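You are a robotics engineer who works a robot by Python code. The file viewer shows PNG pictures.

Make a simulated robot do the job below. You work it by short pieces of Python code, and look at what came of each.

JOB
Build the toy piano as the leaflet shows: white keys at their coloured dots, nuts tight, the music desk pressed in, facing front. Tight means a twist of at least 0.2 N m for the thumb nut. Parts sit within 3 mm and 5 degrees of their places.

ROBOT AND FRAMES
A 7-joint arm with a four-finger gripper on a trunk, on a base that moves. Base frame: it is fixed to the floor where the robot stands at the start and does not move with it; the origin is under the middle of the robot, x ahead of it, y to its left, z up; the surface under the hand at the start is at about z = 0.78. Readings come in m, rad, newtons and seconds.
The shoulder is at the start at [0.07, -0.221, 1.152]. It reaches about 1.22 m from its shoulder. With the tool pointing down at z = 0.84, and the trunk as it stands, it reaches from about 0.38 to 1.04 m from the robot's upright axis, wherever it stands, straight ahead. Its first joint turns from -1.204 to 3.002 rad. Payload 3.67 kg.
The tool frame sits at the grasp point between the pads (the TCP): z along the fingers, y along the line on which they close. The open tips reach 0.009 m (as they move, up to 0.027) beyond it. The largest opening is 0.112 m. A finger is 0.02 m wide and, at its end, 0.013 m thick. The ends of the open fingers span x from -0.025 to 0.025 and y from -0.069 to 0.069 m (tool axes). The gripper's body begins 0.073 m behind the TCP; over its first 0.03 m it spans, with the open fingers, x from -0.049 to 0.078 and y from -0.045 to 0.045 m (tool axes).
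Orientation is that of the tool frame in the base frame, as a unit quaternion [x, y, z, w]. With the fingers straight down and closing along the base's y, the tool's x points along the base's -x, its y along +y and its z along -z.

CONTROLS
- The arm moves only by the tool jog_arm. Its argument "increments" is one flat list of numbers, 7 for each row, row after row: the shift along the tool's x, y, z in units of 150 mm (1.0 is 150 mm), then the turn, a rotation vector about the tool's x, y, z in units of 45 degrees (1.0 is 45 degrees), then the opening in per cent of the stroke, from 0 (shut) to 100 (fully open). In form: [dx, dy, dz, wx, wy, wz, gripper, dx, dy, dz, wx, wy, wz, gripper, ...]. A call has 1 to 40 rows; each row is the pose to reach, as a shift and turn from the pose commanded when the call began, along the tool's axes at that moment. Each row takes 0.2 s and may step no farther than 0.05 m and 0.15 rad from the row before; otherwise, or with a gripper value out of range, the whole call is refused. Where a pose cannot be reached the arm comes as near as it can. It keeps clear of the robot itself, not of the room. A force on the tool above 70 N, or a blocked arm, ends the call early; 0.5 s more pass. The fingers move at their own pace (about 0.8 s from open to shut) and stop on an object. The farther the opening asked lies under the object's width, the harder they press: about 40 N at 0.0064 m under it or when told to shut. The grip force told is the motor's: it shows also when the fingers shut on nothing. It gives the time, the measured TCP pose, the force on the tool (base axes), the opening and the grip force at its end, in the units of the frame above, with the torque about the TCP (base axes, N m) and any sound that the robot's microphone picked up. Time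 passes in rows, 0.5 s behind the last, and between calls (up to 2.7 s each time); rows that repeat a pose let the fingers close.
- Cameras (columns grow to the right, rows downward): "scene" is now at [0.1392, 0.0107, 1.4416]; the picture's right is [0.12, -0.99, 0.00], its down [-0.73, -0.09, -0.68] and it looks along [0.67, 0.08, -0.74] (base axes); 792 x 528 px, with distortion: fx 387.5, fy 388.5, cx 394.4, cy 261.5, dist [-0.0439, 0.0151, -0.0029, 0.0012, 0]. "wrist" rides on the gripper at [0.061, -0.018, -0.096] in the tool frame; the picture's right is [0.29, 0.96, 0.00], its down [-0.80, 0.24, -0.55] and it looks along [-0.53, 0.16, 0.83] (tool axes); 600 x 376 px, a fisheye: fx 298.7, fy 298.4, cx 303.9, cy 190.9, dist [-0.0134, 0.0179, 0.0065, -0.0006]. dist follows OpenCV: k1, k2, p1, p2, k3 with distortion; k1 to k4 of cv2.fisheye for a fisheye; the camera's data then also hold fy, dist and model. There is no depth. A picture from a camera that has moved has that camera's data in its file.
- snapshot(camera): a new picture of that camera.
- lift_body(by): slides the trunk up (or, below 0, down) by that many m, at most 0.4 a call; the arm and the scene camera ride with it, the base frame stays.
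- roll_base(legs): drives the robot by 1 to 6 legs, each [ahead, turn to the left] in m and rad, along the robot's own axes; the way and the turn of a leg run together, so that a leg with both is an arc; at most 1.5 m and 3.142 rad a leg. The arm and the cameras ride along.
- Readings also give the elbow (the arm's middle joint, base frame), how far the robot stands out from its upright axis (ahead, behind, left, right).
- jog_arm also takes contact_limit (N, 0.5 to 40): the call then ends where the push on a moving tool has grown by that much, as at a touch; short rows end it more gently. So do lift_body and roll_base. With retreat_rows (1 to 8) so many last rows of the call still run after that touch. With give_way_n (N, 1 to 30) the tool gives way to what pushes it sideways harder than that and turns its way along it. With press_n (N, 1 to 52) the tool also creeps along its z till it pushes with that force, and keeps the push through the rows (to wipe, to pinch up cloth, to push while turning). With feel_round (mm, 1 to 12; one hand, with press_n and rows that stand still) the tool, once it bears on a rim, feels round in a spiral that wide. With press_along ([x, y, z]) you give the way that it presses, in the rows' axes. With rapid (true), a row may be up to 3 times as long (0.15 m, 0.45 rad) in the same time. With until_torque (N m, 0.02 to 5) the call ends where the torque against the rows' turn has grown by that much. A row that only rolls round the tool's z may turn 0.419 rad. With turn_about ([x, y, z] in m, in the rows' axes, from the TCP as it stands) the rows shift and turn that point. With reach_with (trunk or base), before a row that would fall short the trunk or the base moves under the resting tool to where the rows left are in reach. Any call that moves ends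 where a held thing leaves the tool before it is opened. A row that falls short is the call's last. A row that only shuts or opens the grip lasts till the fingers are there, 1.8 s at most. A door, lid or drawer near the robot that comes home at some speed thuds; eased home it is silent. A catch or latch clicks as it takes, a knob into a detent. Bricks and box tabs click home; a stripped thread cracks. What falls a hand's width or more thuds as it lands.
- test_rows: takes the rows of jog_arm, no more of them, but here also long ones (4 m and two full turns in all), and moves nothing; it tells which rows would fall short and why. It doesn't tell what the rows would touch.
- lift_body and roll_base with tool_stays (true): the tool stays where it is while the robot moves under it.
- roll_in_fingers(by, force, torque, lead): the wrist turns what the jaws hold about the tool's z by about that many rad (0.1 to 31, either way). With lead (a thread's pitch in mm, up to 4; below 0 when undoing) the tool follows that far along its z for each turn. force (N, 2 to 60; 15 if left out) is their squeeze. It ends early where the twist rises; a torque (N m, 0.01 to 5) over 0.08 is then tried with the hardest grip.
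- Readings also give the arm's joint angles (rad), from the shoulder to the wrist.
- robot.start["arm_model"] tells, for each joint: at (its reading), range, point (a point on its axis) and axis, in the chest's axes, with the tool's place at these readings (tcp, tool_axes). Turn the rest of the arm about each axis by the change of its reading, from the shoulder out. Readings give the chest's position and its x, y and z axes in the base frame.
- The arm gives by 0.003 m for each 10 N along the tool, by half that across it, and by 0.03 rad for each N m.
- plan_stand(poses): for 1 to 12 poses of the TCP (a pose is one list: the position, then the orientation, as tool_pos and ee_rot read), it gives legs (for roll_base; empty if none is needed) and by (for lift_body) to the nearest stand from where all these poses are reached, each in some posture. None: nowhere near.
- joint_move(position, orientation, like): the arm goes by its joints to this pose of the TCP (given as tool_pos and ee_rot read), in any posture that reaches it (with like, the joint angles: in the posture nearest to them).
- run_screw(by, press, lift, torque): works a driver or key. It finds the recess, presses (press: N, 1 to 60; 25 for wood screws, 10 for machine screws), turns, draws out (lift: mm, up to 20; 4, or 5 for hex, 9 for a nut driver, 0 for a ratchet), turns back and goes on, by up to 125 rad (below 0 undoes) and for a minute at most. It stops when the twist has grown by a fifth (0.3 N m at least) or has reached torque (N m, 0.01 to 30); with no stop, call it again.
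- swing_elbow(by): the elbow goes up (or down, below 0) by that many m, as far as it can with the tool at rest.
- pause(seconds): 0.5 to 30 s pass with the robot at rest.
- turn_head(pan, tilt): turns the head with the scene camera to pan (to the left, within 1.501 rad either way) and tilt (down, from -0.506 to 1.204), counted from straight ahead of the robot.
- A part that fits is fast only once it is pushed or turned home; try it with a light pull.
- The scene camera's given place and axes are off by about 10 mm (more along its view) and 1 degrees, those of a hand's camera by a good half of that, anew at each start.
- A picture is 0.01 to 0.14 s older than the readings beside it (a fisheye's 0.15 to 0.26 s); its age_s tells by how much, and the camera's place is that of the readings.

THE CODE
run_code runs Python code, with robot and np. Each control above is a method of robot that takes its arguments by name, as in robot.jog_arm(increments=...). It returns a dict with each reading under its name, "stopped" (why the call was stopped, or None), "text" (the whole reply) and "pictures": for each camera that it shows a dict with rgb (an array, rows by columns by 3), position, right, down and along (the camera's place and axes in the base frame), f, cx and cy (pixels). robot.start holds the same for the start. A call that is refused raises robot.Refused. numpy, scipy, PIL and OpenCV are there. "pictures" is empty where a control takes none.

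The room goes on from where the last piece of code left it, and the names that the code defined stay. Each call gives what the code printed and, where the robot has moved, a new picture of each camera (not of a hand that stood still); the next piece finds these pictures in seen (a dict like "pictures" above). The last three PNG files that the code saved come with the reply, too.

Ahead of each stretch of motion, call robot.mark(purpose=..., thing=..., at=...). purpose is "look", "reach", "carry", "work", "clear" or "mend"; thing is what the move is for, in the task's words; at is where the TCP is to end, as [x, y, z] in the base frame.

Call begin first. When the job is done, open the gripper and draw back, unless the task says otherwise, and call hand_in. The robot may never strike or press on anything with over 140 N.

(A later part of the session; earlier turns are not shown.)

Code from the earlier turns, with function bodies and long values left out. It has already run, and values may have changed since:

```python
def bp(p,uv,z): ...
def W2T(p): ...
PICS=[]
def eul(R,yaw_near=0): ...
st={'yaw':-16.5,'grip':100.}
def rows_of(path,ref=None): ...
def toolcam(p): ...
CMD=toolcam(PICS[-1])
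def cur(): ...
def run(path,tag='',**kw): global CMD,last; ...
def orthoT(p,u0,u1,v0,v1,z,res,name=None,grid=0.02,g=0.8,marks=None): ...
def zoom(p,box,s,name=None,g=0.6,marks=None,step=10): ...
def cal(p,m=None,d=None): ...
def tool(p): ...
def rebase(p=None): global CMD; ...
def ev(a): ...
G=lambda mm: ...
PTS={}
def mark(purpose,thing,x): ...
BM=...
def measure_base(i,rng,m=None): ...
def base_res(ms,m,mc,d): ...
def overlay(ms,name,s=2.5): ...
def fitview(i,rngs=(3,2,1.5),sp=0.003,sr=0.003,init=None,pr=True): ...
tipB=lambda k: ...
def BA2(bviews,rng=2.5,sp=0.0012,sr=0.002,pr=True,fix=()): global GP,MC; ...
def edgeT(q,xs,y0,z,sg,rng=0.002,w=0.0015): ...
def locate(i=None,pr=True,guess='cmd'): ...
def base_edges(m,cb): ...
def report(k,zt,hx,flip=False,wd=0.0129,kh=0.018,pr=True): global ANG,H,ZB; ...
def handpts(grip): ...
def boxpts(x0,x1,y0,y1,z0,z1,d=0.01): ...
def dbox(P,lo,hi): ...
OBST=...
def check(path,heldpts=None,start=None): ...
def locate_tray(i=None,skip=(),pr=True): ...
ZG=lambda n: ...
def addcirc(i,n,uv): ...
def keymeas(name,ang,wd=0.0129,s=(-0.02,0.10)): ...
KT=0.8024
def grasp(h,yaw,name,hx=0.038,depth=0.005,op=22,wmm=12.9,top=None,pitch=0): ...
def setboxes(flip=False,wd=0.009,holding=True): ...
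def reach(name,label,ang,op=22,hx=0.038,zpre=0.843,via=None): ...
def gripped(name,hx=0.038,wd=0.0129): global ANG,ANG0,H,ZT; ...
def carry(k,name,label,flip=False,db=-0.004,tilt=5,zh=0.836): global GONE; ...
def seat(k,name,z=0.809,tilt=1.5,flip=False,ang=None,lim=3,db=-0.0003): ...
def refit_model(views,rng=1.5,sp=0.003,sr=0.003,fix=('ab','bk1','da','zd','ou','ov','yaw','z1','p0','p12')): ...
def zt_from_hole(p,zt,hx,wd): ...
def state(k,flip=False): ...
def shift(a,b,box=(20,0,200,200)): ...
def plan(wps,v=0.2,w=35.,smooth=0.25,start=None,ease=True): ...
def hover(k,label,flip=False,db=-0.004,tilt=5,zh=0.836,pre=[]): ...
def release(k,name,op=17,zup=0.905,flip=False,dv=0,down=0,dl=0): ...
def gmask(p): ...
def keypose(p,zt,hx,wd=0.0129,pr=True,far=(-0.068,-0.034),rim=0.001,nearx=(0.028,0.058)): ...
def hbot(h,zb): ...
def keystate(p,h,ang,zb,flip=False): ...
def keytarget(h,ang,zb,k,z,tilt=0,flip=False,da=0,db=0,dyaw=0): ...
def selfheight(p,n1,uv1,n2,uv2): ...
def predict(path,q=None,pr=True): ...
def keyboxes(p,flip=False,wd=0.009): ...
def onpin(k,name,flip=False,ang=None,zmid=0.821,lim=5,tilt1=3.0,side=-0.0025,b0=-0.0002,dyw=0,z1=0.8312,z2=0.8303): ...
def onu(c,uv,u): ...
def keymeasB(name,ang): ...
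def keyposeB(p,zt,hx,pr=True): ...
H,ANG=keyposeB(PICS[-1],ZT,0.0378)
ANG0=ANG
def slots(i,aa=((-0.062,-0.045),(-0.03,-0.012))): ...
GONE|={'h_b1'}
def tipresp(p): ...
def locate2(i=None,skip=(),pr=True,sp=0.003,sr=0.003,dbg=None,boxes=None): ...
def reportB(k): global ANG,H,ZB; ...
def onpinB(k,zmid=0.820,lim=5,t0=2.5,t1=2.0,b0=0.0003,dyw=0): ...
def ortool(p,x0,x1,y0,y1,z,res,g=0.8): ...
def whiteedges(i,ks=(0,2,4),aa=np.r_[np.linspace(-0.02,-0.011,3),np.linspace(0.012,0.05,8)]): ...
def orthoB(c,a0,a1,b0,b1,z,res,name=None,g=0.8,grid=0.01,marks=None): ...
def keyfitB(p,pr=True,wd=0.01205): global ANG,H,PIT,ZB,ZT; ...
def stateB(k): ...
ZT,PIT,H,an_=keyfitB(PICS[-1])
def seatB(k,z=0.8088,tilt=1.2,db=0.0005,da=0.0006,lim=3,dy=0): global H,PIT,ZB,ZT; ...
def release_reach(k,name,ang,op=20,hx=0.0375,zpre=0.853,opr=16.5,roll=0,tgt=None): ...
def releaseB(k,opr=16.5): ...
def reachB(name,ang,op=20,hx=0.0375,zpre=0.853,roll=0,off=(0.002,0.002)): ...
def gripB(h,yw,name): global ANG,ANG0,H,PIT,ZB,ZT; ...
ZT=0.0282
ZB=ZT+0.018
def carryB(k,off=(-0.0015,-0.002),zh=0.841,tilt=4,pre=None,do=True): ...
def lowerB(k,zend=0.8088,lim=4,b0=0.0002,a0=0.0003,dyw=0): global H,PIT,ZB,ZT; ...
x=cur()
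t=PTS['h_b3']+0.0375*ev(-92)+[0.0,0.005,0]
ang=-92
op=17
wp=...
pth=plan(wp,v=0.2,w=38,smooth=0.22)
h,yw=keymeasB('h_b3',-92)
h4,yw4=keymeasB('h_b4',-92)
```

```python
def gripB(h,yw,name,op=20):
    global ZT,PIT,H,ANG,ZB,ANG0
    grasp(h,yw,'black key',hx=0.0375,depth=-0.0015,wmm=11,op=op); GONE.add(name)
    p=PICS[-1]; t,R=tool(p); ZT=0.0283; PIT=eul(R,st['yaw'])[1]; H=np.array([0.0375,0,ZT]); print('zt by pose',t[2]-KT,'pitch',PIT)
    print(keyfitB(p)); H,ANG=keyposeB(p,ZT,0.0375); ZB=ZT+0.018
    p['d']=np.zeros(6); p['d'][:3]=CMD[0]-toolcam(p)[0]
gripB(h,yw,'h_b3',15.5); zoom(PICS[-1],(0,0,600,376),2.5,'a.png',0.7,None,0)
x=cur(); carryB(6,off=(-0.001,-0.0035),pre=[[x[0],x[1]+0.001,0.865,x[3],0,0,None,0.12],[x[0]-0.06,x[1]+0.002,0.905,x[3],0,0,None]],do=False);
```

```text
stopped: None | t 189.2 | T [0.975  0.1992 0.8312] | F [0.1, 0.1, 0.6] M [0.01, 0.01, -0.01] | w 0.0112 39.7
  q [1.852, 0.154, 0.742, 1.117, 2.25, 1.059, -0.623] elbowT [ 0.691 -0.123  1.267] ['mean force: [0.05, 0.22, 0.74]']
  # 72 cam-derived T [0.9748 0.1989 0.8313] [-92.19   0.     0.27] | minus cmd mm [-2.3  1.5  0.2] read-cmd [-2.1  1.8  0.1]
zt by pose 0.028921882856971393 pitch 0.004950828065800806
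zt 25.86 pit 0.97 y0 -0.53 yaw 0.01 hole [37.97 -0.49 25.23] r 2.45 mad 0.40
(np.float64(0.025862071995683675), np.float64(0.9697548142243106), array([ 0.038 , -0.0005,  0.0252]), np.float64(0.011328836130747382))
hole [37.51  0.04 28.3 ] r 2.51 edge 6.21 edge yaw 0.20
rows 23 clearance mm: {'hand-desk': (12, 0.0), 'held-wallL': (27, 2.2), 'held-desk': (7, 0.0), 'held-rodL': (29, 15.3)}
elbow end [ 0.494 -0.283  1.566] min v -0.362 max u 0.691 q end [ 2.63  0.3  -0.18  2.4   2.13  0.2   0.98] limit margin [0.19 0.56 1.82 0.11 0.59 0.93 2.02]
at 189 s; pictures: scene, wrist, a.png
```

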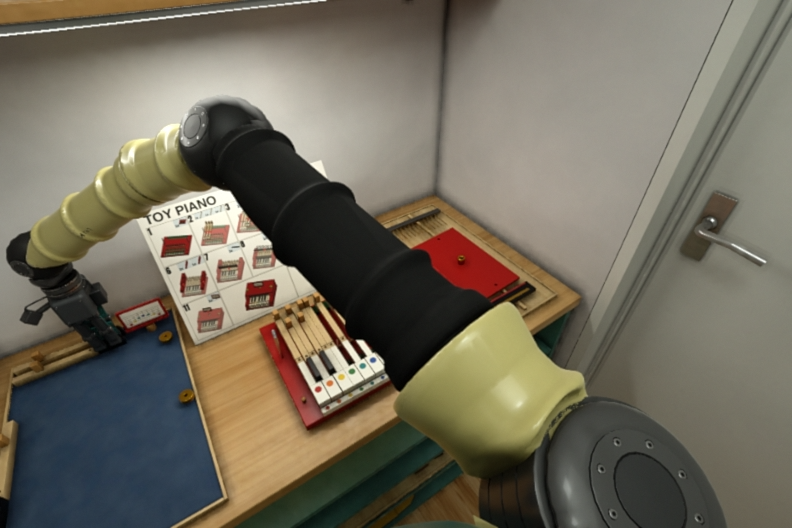

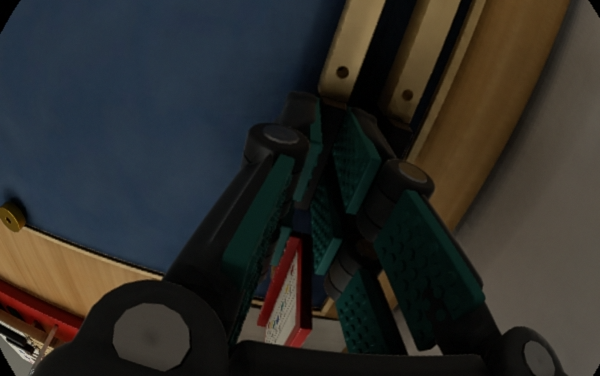

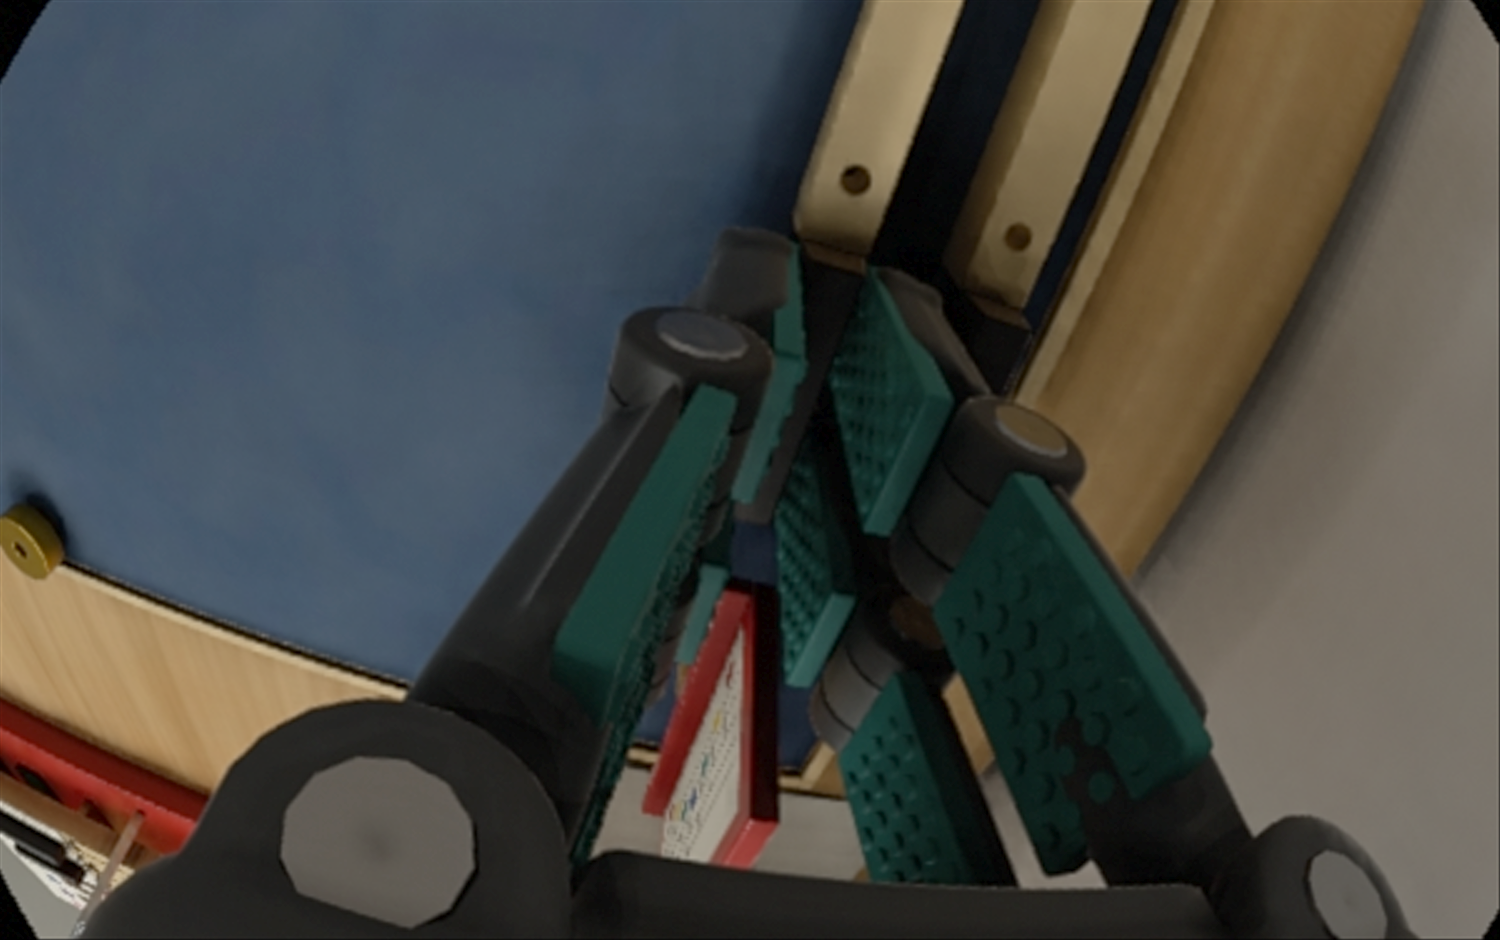

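```python
x=cur(); carryB(6,off=(-0.002,-0.0025),pre=[[x[0]-0.002,x[1]+0.002,0.86,x[3],0,0,None,0.12],[x[0]-0.06,x[1]+0.003,0.905,x[3],0,0,None]])
orthoB(cal(PICS[-1]),-0.03,0.06,BM['p6']-0.05,BM['p6']+0.05,0.8244,0.0001,'a.png'); whiteedges(len(PICS)-1,(5,7))
```

```text
rows 23 clearance mm: {'hand-desk': (12, 0.0), 'held-wallL': (26, 2.2), 'held-desk': (7, 0.0), 'held-rodL': (29, 15.3)}
elbow end [ 0.494 -0.281  1.566] min v -0.361 max u 0.691 q end [ 2.63  0.29 -0.18  2.41  2.14  0.19  0.98] limit margin [0.19 0.56 1.82 0.11 0.59 0.93 2.02]
stopped: None | t 194.3 | T [ 0.6337 -0.2114  0.8834] | F [0.3, -0.2, -0.8] M [0.0, 0.03, -0.01] | w 0.0112 39.9
  q [2.625, 0.286, -0.185, 2.402, 2.175, 0.178, 0.935] elbowT [ 0.497 -0.276  1.566] []
  # 73 cam-derived T [ 0.6316 -0.2099  0.882 ] [-182.23   -3.89    0.32] | minus cmd mm [-1.4  2.1 -2.6] read-cmd [ 0.7  0.7 -1.2]
located2: edges 45 tips [np.int64(0), np.int64(1), np.int64(2), np.int64(3), np.int64(4), np.int64(5), np.int64(7), np.int64(8), np.int64(9), np.int64(10), np.int64(11), np.int64(12)] mad 0.10 tip res [0.2 0.2 0.1 0.2 0.2 0.3 0.2 0.1 0.3 0.2 0.2 0.3] 
  true [ 0.6341 -0.2099  0.8822] [-182.13   -3.85    0.22] d [2.6 0.  0.3] [-0.1   0.04  0.1 ] true-cmd [ 1.1  2.2 -2.3]
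hole [37.63  0.05 28.3 ] r 2.46 edge 6.20 edge yaw -0.25
>> hole off pin mm [-0.96 -0.08] z 0.8386 yaw 0.07 pitch 3.86  nose off -0.16 tail off 0.10
zt 28.25 pit -0.16 y0 0.10 yaw 0.08 hole [37.61  0.06 28.35] r 2.46 mad 0.50
(np.float64(0.028249856349749414), np.float64(-0.15888533794470133), array([0.0376, 0.0001, 0.0284]), np.float64(0.076195804669464))
5 1 [nan 6.5 6.5 6.5 6.5 nan nan nan nan nan nan]
5 -1 [ nan  nan -5.7 -5.6 -5.6 -5.5  nan  nan  nan  nan  nan]
7 1 [nan 5.4 7.4 7.  6.8 7.1 7.7 nan nan nan nan]
7 -1 [ nan -5.2 -5.1 -5.  -5.  -4.9 -5.  -4.9  nan  nan  nan]
[-20. -16. -11.  12.  17.  23.  28.  34.  39.  45.  50.]
at 194 s; pictures: scene, wrist, a.png
```

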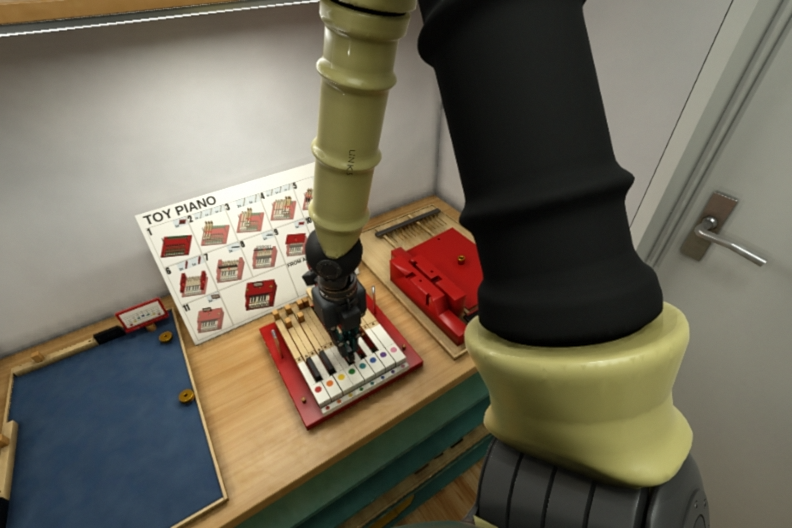

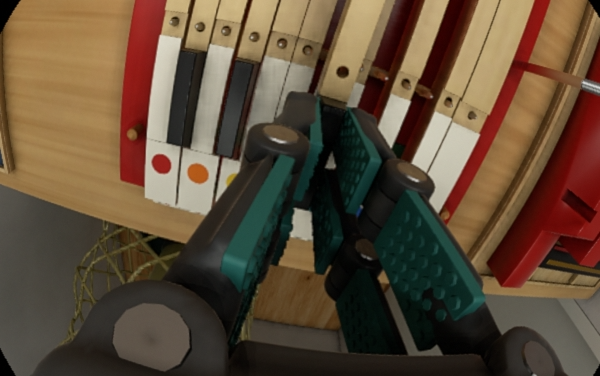

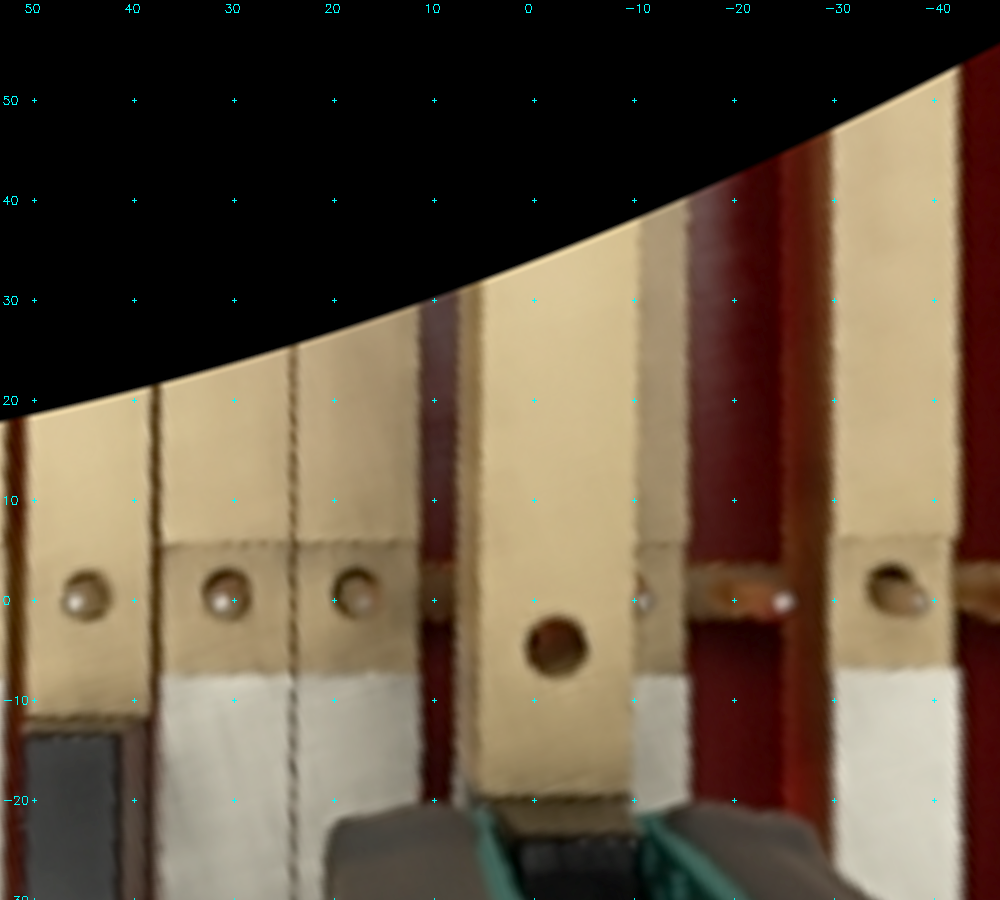

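```python
lowerB(6,b0=0.0008,a0=0.0001,dyw=0.2)
```

```text
stopped: None | t 196.6 | T [ 0.6378 -0.2108  0.8548] | F [0.2, 0.5, 0.6] M [0.0, 0.02, -0.01] | w 0.0112 39.9
  q [2.55, 0.3, -0.169, 2.365, 2.19, 0.183, 0.913] elbowT [ 0.524 -0.276  1.545] []
  # 74 cam-derived T [ 0.6368 -0.2107  0.8554] [-181.62   -1.61   -0.05] | minus cmd mm [-0.6 -1.6  1.2] read-cmd [ 0.3 -1.8  0.6]
located2: edges 40 tips [np.int64(0), np.int64(1), np.int64(2), np.int64(3), np.int64(4), np.int64(5), np.int64(7), np.int64(8), np.int64(9), np.int64(10), np.int64(11), np.int64(12)] mad 0.05 tip res [0.2 0.3 0.3 0.2 0.1 0.1 0.4 0.1 0.2 0.  0.1 0.3] 
  true [ 0.6382 -0.2097  0.8555] [-181.66   -1.72    0.15] d [1.3 1.  0. ] [ 0.19 -0.11 -0.03] true-cmd [ 0.7 -0.6  1.2]
zt 29.12 pit 0.27 y0 0.10 yaw 0.08 hole [37.47  0.15 28.94] r 2.52 mad 0.31
(np.float64(0.029119476663612635), np.float64(0.27123718227844423), array([0.0375, 0.0002, 0.0289]), np.float64(0.07766792818357363))
hole [37.56  0.05 28.3 ] r 2.51 edge 5.95 edge yaw 0.26
>> hole bottom off pin mm [1.36 0.57] top [0.82 0.51] z 0.8103 yaw 0.55 pitch 1.72 tail z 0.8139 nose z 0.8083
[0.3338 0.4226 0.6   ] [ 0.0057  0.0192 -0.01  ]
at 197 s; pictures: scene, wrist, a.png
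```

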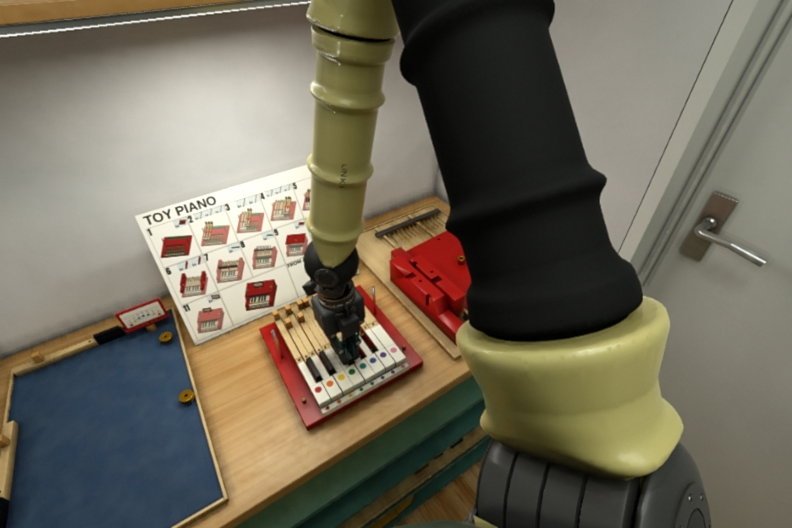

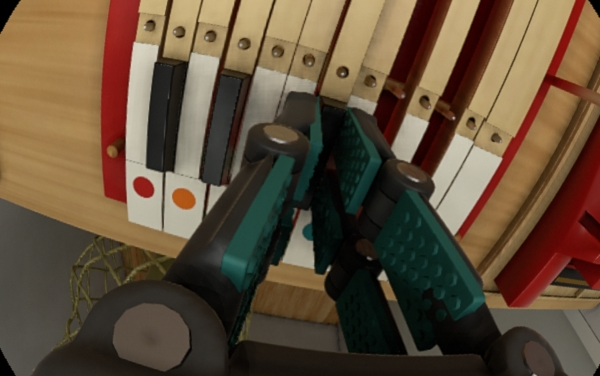

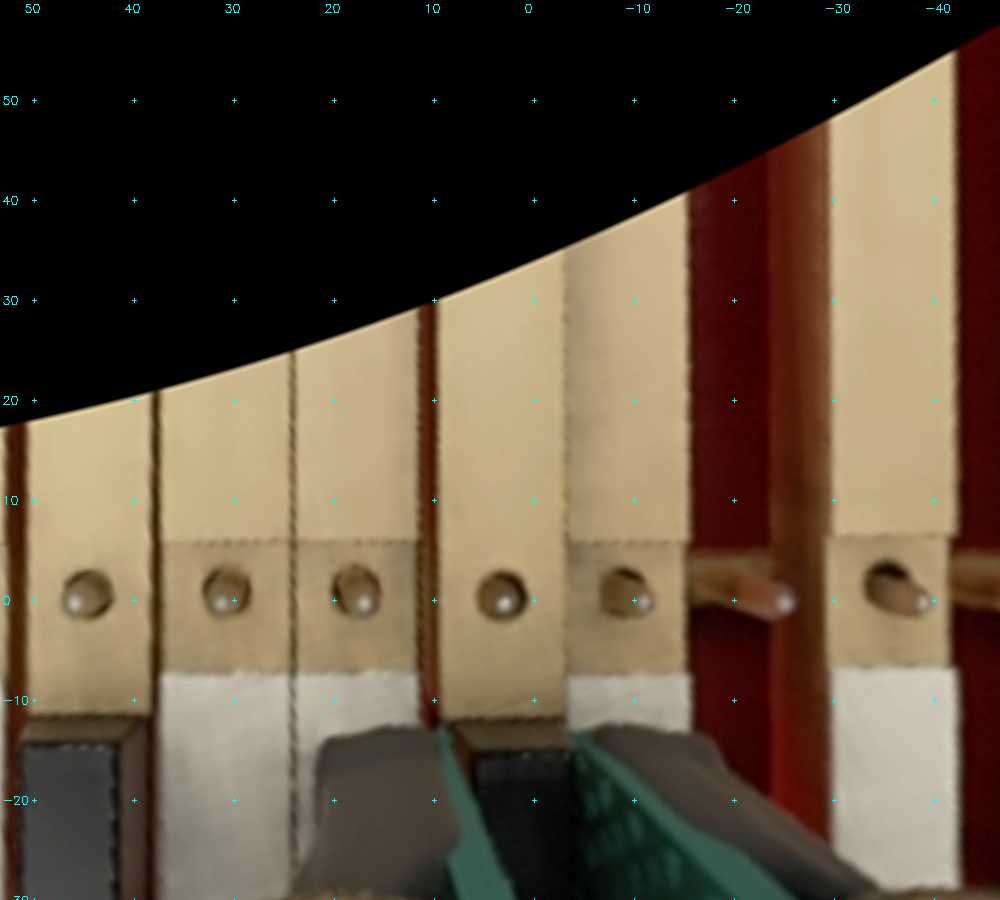

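```python
releaseB(6,15.5)
PTS['h_b4']=h4.copy()
rebase(); x=cur(); t=PTS['h_b4']+0.0375*ev(-92)+[0.0,0.005,0]; ang=-92; op=15.5
wp=[[x[0]+0.006,x[1]+0.012,0.93,x[3]+0.05*(ang-x[3]),0.3*x[4],0,G(op)],[0.74,0.01,0.95,x[3]+0.5*(ang-x[3]),0,0,G(op)],[t[0]-0.015,t[1]+0.002,0.925,ang,0,0,G(op)],[t[0],t[1],0.885,ang,0,0,G(op),0.12],[t[0],t[1],0.853,ang,0,0,G(op),0.1]]
pth=plan(wp,v=0.2,w=38,smooth=0.22); check(pth); predict(pth); print(robot.test_rows(increments=rows_of(pth,CMD))['text'])
```

```text
stopped: None | t 198.3 | T [ 0.6375 -0.2078  0.9094] | F [-0.7, -0.4, -0.1] M [-0.04, -0.03, -0.05] | w 0.0151 0.0
  q [2.688, 0.393, -0.12, 2.367, 2.236, 0.384, 0.86] elbowT [ 0.473 -0.333  1.567] []
  # 75 cam-derived T [ 0.6371 -0.2068  0.9075] [-181.68   -0.4    -0.37] | minus cmd mm [-1.1 -0.1 -0.5] read-cmd [-0.6 -1.2  1.4]
located2: edges 45 tips [np.int64(0), np.int64(1), np.int64(2), np.int64(3), np.int64(4), np.int64(5), np.int64(6), np.int64(7), np.int64(8), np.int64(10), np.int64(11)] mad 0.08 tip res [0.1 0.2 0.1 0.3 0.4 0.1 0.3 0.3 0.1 0.1 0.1] 
  true [ 0.6381 -0.2072  0.9091] [-181.62   -0.36   -0.34] d [ 1.  -0.4  1.6] [0.03 0.04 0.06] true-cmd [-0.1 -0.5  1.1]
rows 20 clearance mm: {'hand-wallB': (32, 18.1), 'hand-desk': (17, 18.6), 'hand-rodL': (27, 4.1)}
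elbow end [ 0.692 -0.114  1.261] min v -0.348 max u 0.692 q end [ 1.83  0.14  0.76  1.01  2.27  1.12 -0.69] limit margin [0.26 0.54 1.79 0.16 0.58 0.85 2.18]
every row is in reach
at 198 s; pictures: scene, wrist, a.png, b.png
```

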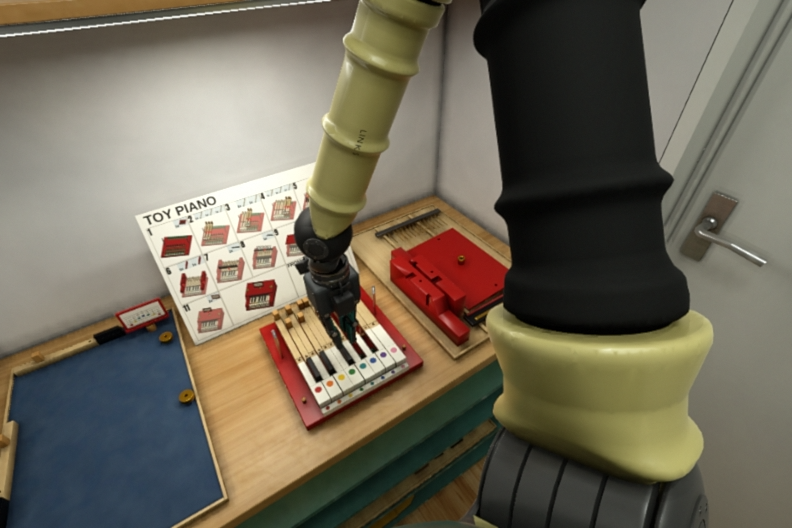

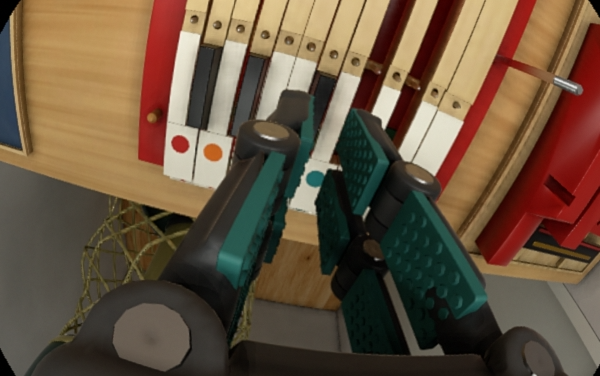

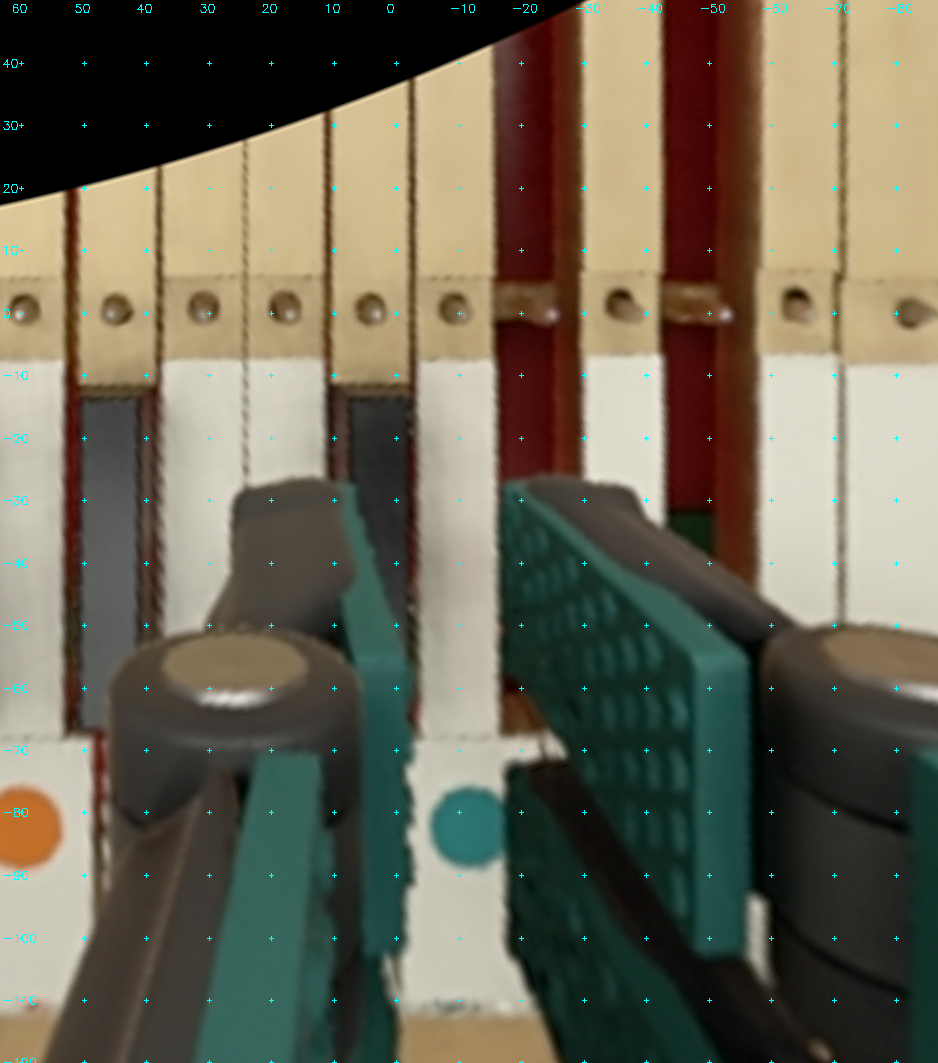

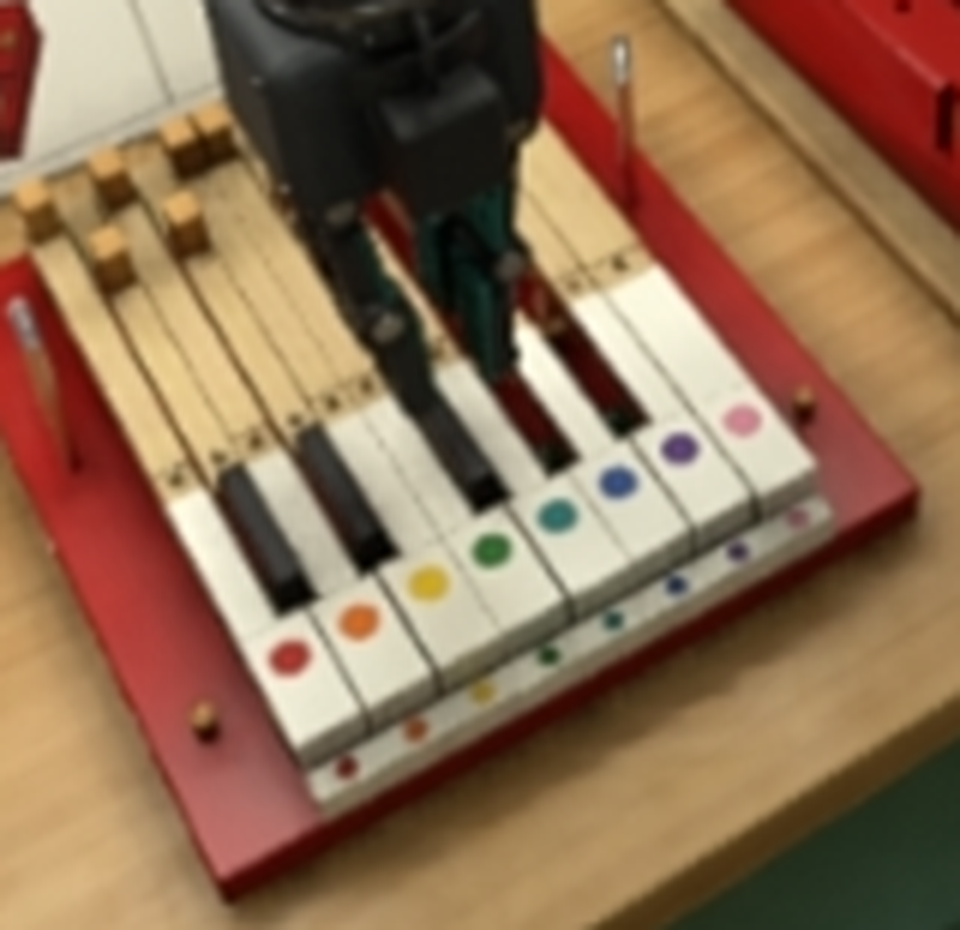

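```python
mark('reach','black key',pth[-1]); run(pth,'b4 pre'); PICS[-1]['d']=np.zeros(6); h,yw=keymeasB('h_b4',-92)
zoom(PICS[-1],(0,0,600,376),2.5,'a.png',0.7,None,0);
```

```text
stopped: None | t 202.7 | T [1.0068 0.2009 0.8522] | F [0.5, 0.3, -0.1] M [0.02, 0.02, 0.0] | w 0.0151 0.0
  q [1.831, 0.141, 0.771, 1.005, 2.258, 1.124, -0.682] elbowT [ 0.691 -0.117  1.26 ] []
  # 76 cam-derived T [1.0052 0.2009 0.8526] [-92.13  -0.27  -0.19] | minus cmd mm [-1.  -0.5 -0.4] read-cmd [ 0.6 -0.5 -0.8]
h_b4 hole [1.0067 0.2326 0.8022] r 3.00 moved [-0.8 -1.3  0. ] half width 4.80 res 0.00 tool yaw wanted -92.00
at 203 s; pictures: scene, wrist, a.png
```

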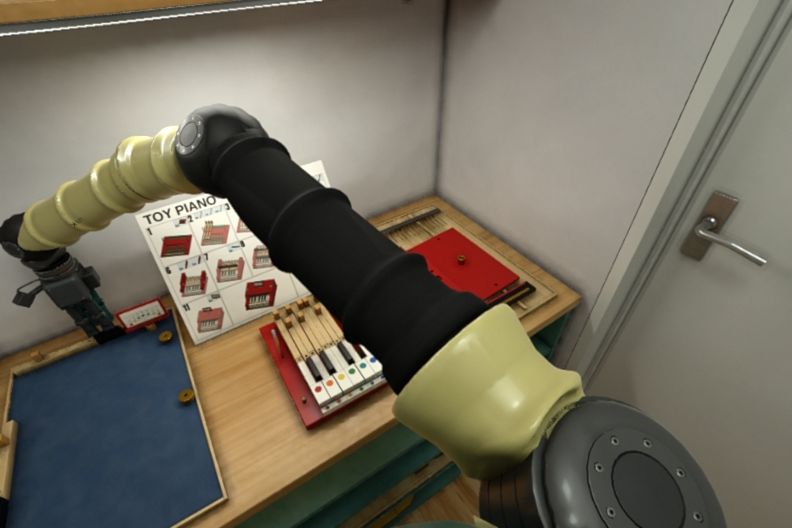

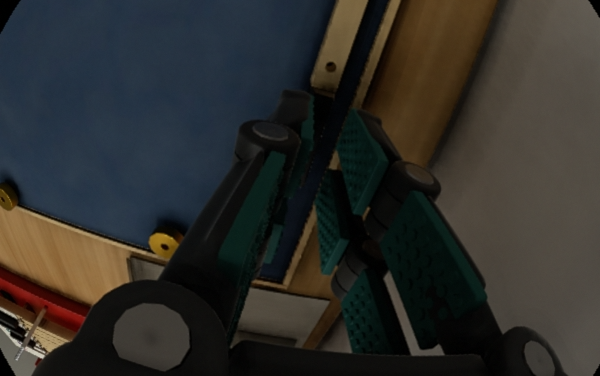

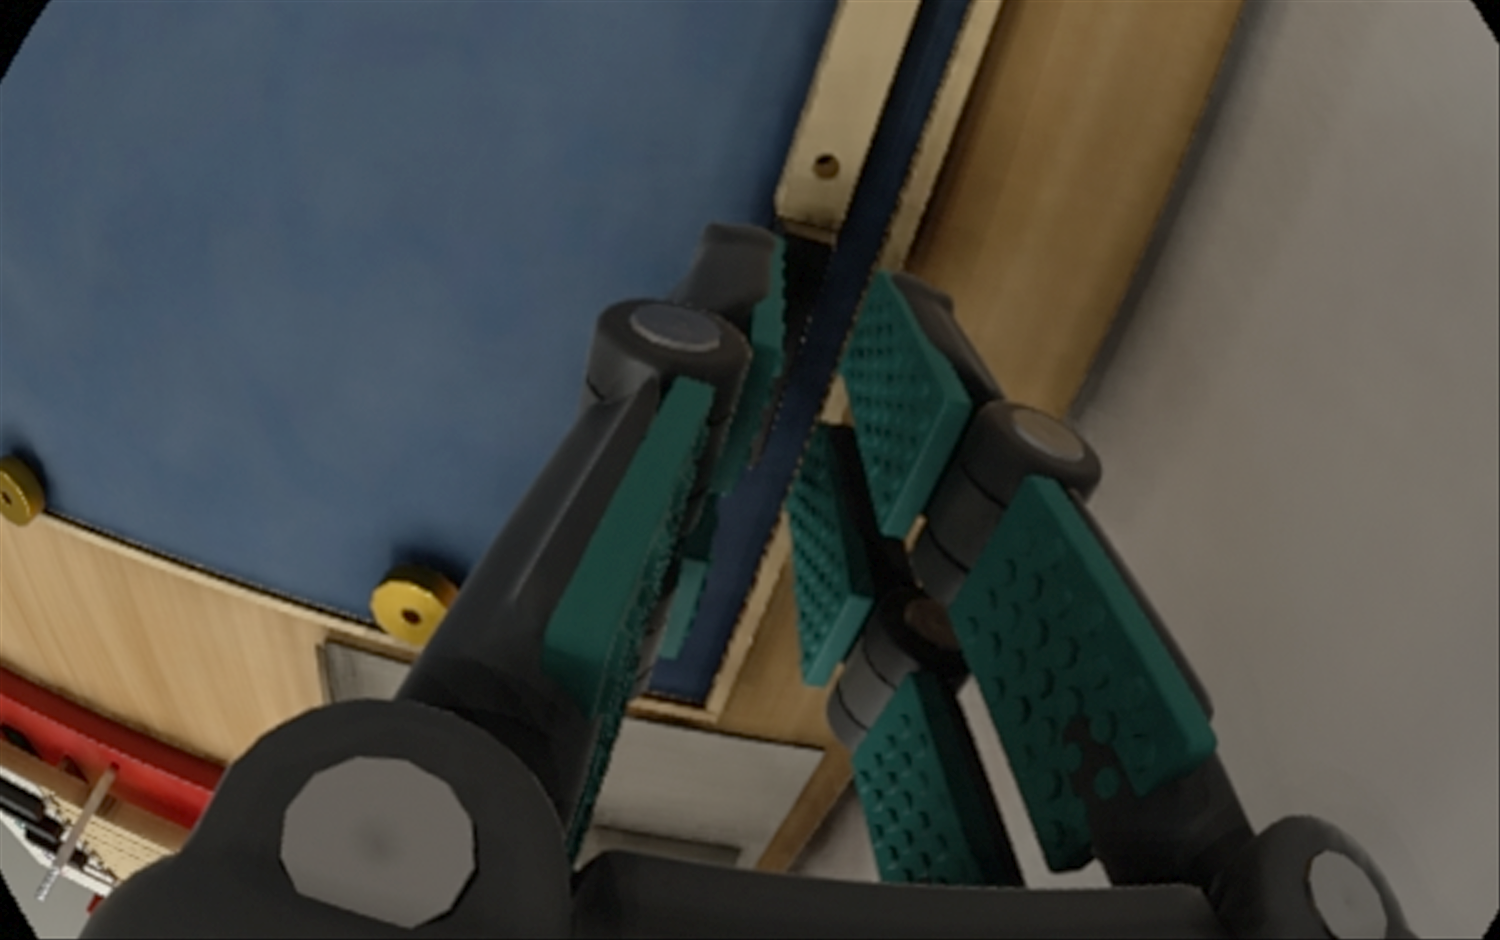

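```python
PTS['h_b4']=W2T(bp(cal(PICS[-1]),[[330.3,66.4]],0.8022)[0]); h,yw=keymeasB('h_b4',-92)
assert abs(yw+92)<0.6
gripB(h,yw,'h_b4',15.5); zoom(PICS[-1],(0,0,600,376),2.5,'a.png',0.7,None,0)
x=cur(); carryB(8,off=(-0.001,-0.002),pre=[[x[0],x[1]+0.004,0.86,x[3],0,0,None,0.12],[x[0]-0.012,x[1]+0.008,0.895,x[3],0,0,None],[x[0]-0.09,x[1],0.93,x[3],0,0,None]],do=False);
```

```text
h_b4 hole [1.0046 0.2361 0.8022] r 2.48 moved [ 0.1 -0.1  0. ] half width 6.14 res 0.03 tool yaw wanted -91.95
stopped: None | t 204.4 | T [1.0051 0.198  0.8333] | F [-0.6, -0.4, -0.2] M [-0.02, 0.02, -0.01] | w 0.0113 39.3
  q [1.812, 0.134, 0.752, 1.002, 2.264, 1.107, -0.684] elbowT [ 0.696 -0.113  1.249] ['mean force: [-0.18, 0.06, 0.44]']
  # 77 cam-derived T [1.005  0.1984 0.831 ] [-92.18   0.21   0.14] | minus cmd mm [ 1.7 -0.2 -0.1] read-cmd [ 1.8 -0.6  2.2]
zt by pose 0.02858080944270569 pitch 0.20934635823070458
zt 25.81 pit 1.06 y0 -0.48 yaw 0.10 hole [38.98 -0.43 25.12] r 2.45 mad 0.59
(np.float64(0.025813313230128154), np.float64(1.064284717580522), array([ 0.039 , -0.0004,  0.0251]), np.float64(0.10354563073828874))
hole [38.56  0.09 28.16] r 2.50 edge 6.24 edge yaw 0.25
rows 24 clearance mm: {'hand-wallB': (34, 0.0), 'hand-desk': (14, 0.0), 'held-wallL': (20, 2.9), 'held-desk': (10, 0.0), 'held-rodL': (30, 14.8)}
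elbow end [ 0.486 -0.319  1.563] min v -0.391 max u 0.693 q end [ 2.66  0.36 -0.22  2.4   2.08  0.23  0.96] limit margin [0.16 0.54 1.8  0.12 0.59 0.87 2.05]
at 204 s; pictures: scene, wrist, a.png
```

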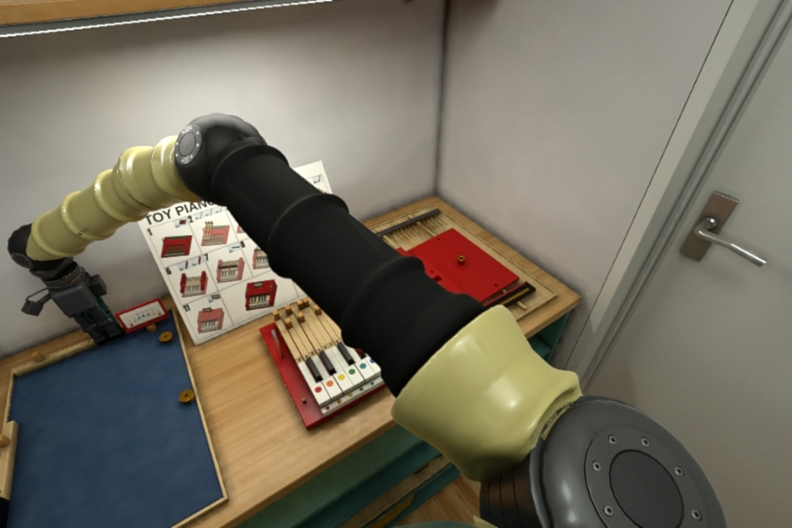

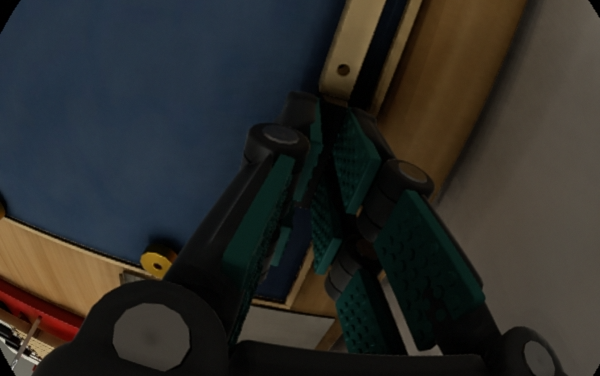

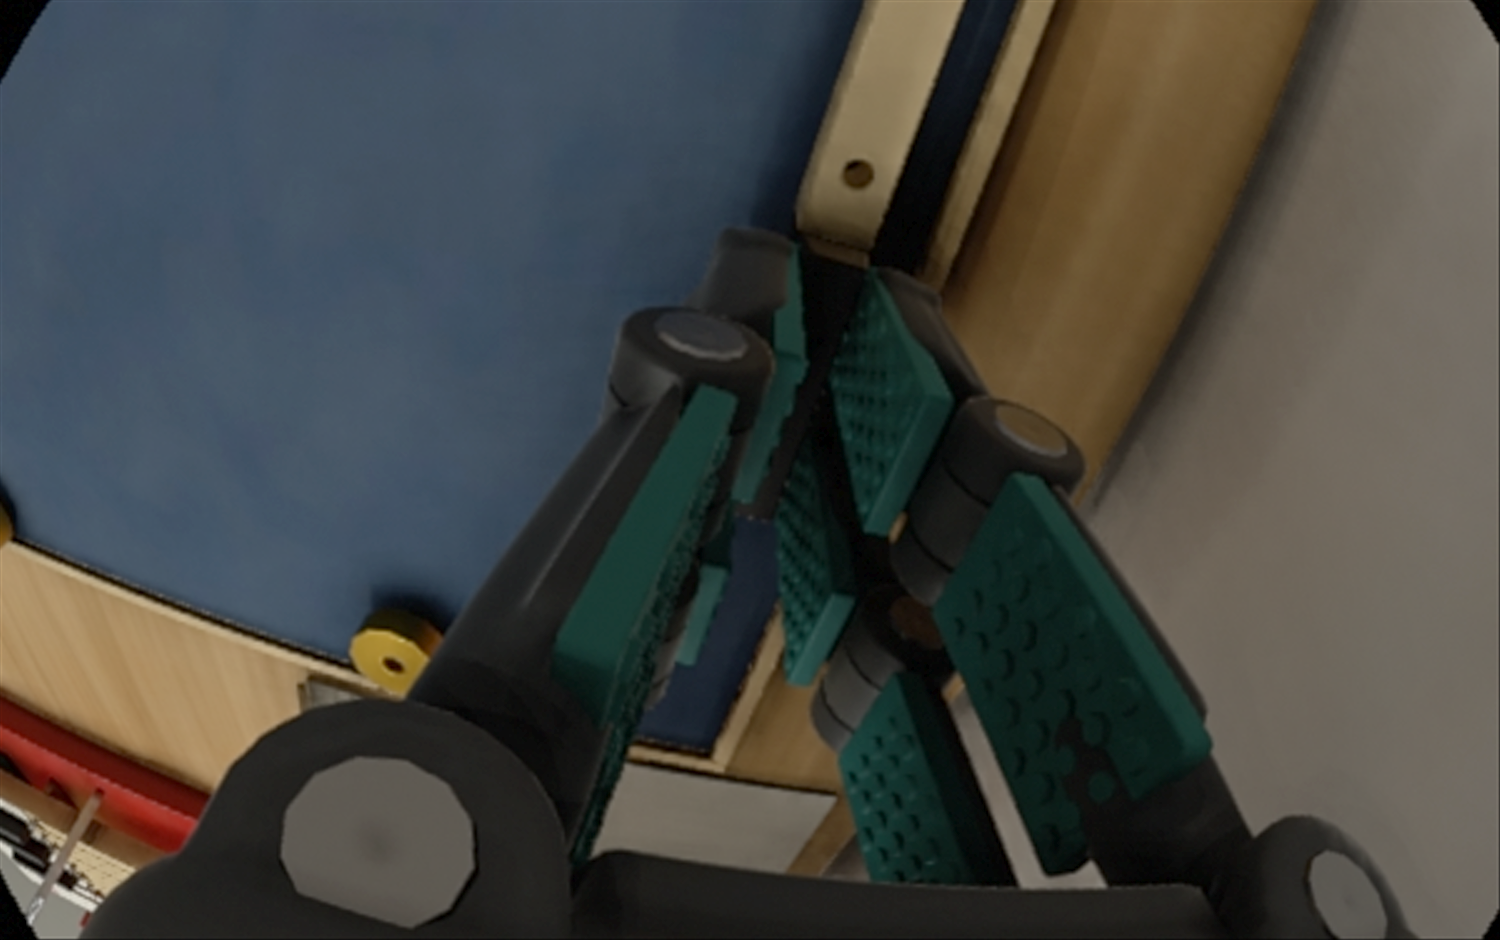

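```python
x=cur(); carryB(8,off=(-0.001,-0.002),zh=0.842,pre=[[x[0],x[1]+0.004,0.86,x[3],0,0,None,0.12],[x[0]-0.012,x[1]+0.007,0.895,x[3],0,0,None],[x[0]-0.09,x[1],0.93,x[3],0,0,None]])
orthoB(cal(PICS[-1]),-0.03,0.06,BM['p8']-0.05,BM['p8']+0.05,0.8244,0.0001,'a.png'); whiteedges(len(PICS)-1,(7,9)); whiteedges(75,(7,9,11))
```

```text
rows 24 clearance mm: {'hand-wallB': (34, 0.0), 'hand-desk': (14, 0.0), 'held-wallL': (21, 2.9), 'held-desk': (10, 0.0), 'held-rodL': (30, 14.8)}
elbow end [ 0.485 -0.321  1.563] min v -0.391 max u 0.693 q end [ 2.66  0.36 -0.22  2.4   2.08  0.23  0.95] limit margin [0.16 0.54 1.8  0.12 0.59 0.87 2.05]
stopped: None | t 209.3 | T [ 0.6335 -0.2417  0.8858] | F [-0.2, 0.6, -1.1] M [-0.02, 0.05, 0.02] | w 0.0113 39.4
  q [2.658, 0.372, -0.223, 2.391, 2.105, 0.237, 0.922] elbowT [ 0.486 -0.32   1.559] []
  # 78 cam-derived T [ 0.6332 -0.239   0.8839] [-181.91   -3.34    0.2 ] | minus cmd mm [ 1.2 -0.1 -1.6] read-cmd [ 1.5 -2.8  0.3]
located2: edges 42 tips [np.int64(0), np.int64(1), np.int64(2), np.int64(3), np.int64(4), np.int64(5), np.int64(6), np.int64(7), np.int64(9), np.int64(10), np.int64(11)] mad 0.10 tip res [0.1 0.3 0.2 0.4 0.1 0.1 0.  0.  1.5 0.1 0.2] 
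  true [ 0.6358 -0.2406  0.8891] [-181.84   -3.12    0.19] d [ 2.6 -1.7  5.2] [-0.01  0.22  0.07] true-cmd [ 3.8 -1.8  3.6]
hole [38.79  0.02 28.16] r 2.48 edge 6.58 edge yaw -0.45
>> hole off pin mm [ 2.61 -3.13] z 0.8451 yaw 0.36 pitch 3.33  nose off -3.55 tail off -2.25
zt 19.34 pit -6.20 y0 -0.53 yaw 0.96 hole [39.43 -0.79 23.53] r 2.39 mad 0.52
(np.float64(0.019338248632936792), np.float64(-6.202128099700804), array([ 0.0394, -0.0008,  0.0235]), np.float64(0.9647430509472029))
7 1 [nan 6.4 6.6 6.7 6.8 6.7 nan nan nan nan nan]
7 -1 [ nan  nan -5.9 -5.7 -5.7 -5.6  nan  nan  nan  nan  nan]
9 1 [nan nan 4.5 7.2 6.2 7.6 8.  nan nan nan nan]
9 -1 [ nan -5.2 -5.2 -4.6 -4.9 -4.7 -4.6 -4.5  nan  nan  nan]
[-20. -16. -11.  12.  17.  23.  28.  34.  39.  45.  50.]
7 1 [6.9 7.  7.1 7.2 7.2 7.2 7.2 nan nan nan nan]
7 -1 [-5.6 -5.6 -5.5 -5.3 -5.2 -5.2 -5.1 -5.1  nan  nan  nan]
9 1 [nan 7.8 7.8 7.8 7.9 7.9 7.9 8.  8.  8.  nan]
9 -1 [-5.  -4.8 -4.8 -4.7 -4.7 -4.7 -4.6 -4.6 -4.6 -4.5 -4.5]
11 1 [7.  7.1 7.1 6.8 6.7 6.7 6.7 6.6 6.5 6.5 6.5]
11 -1 [-5.3 -5.4 -5.4 -5.5 -5.5 -5.5 -5.6 -5.6 -5.6 -5.6 -5.7]
[-20. -16. -11.  12.  17.  23.  28.  34.  39.  45.  50.]
at 209 s; pictures: scene, wrist, a.png
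```

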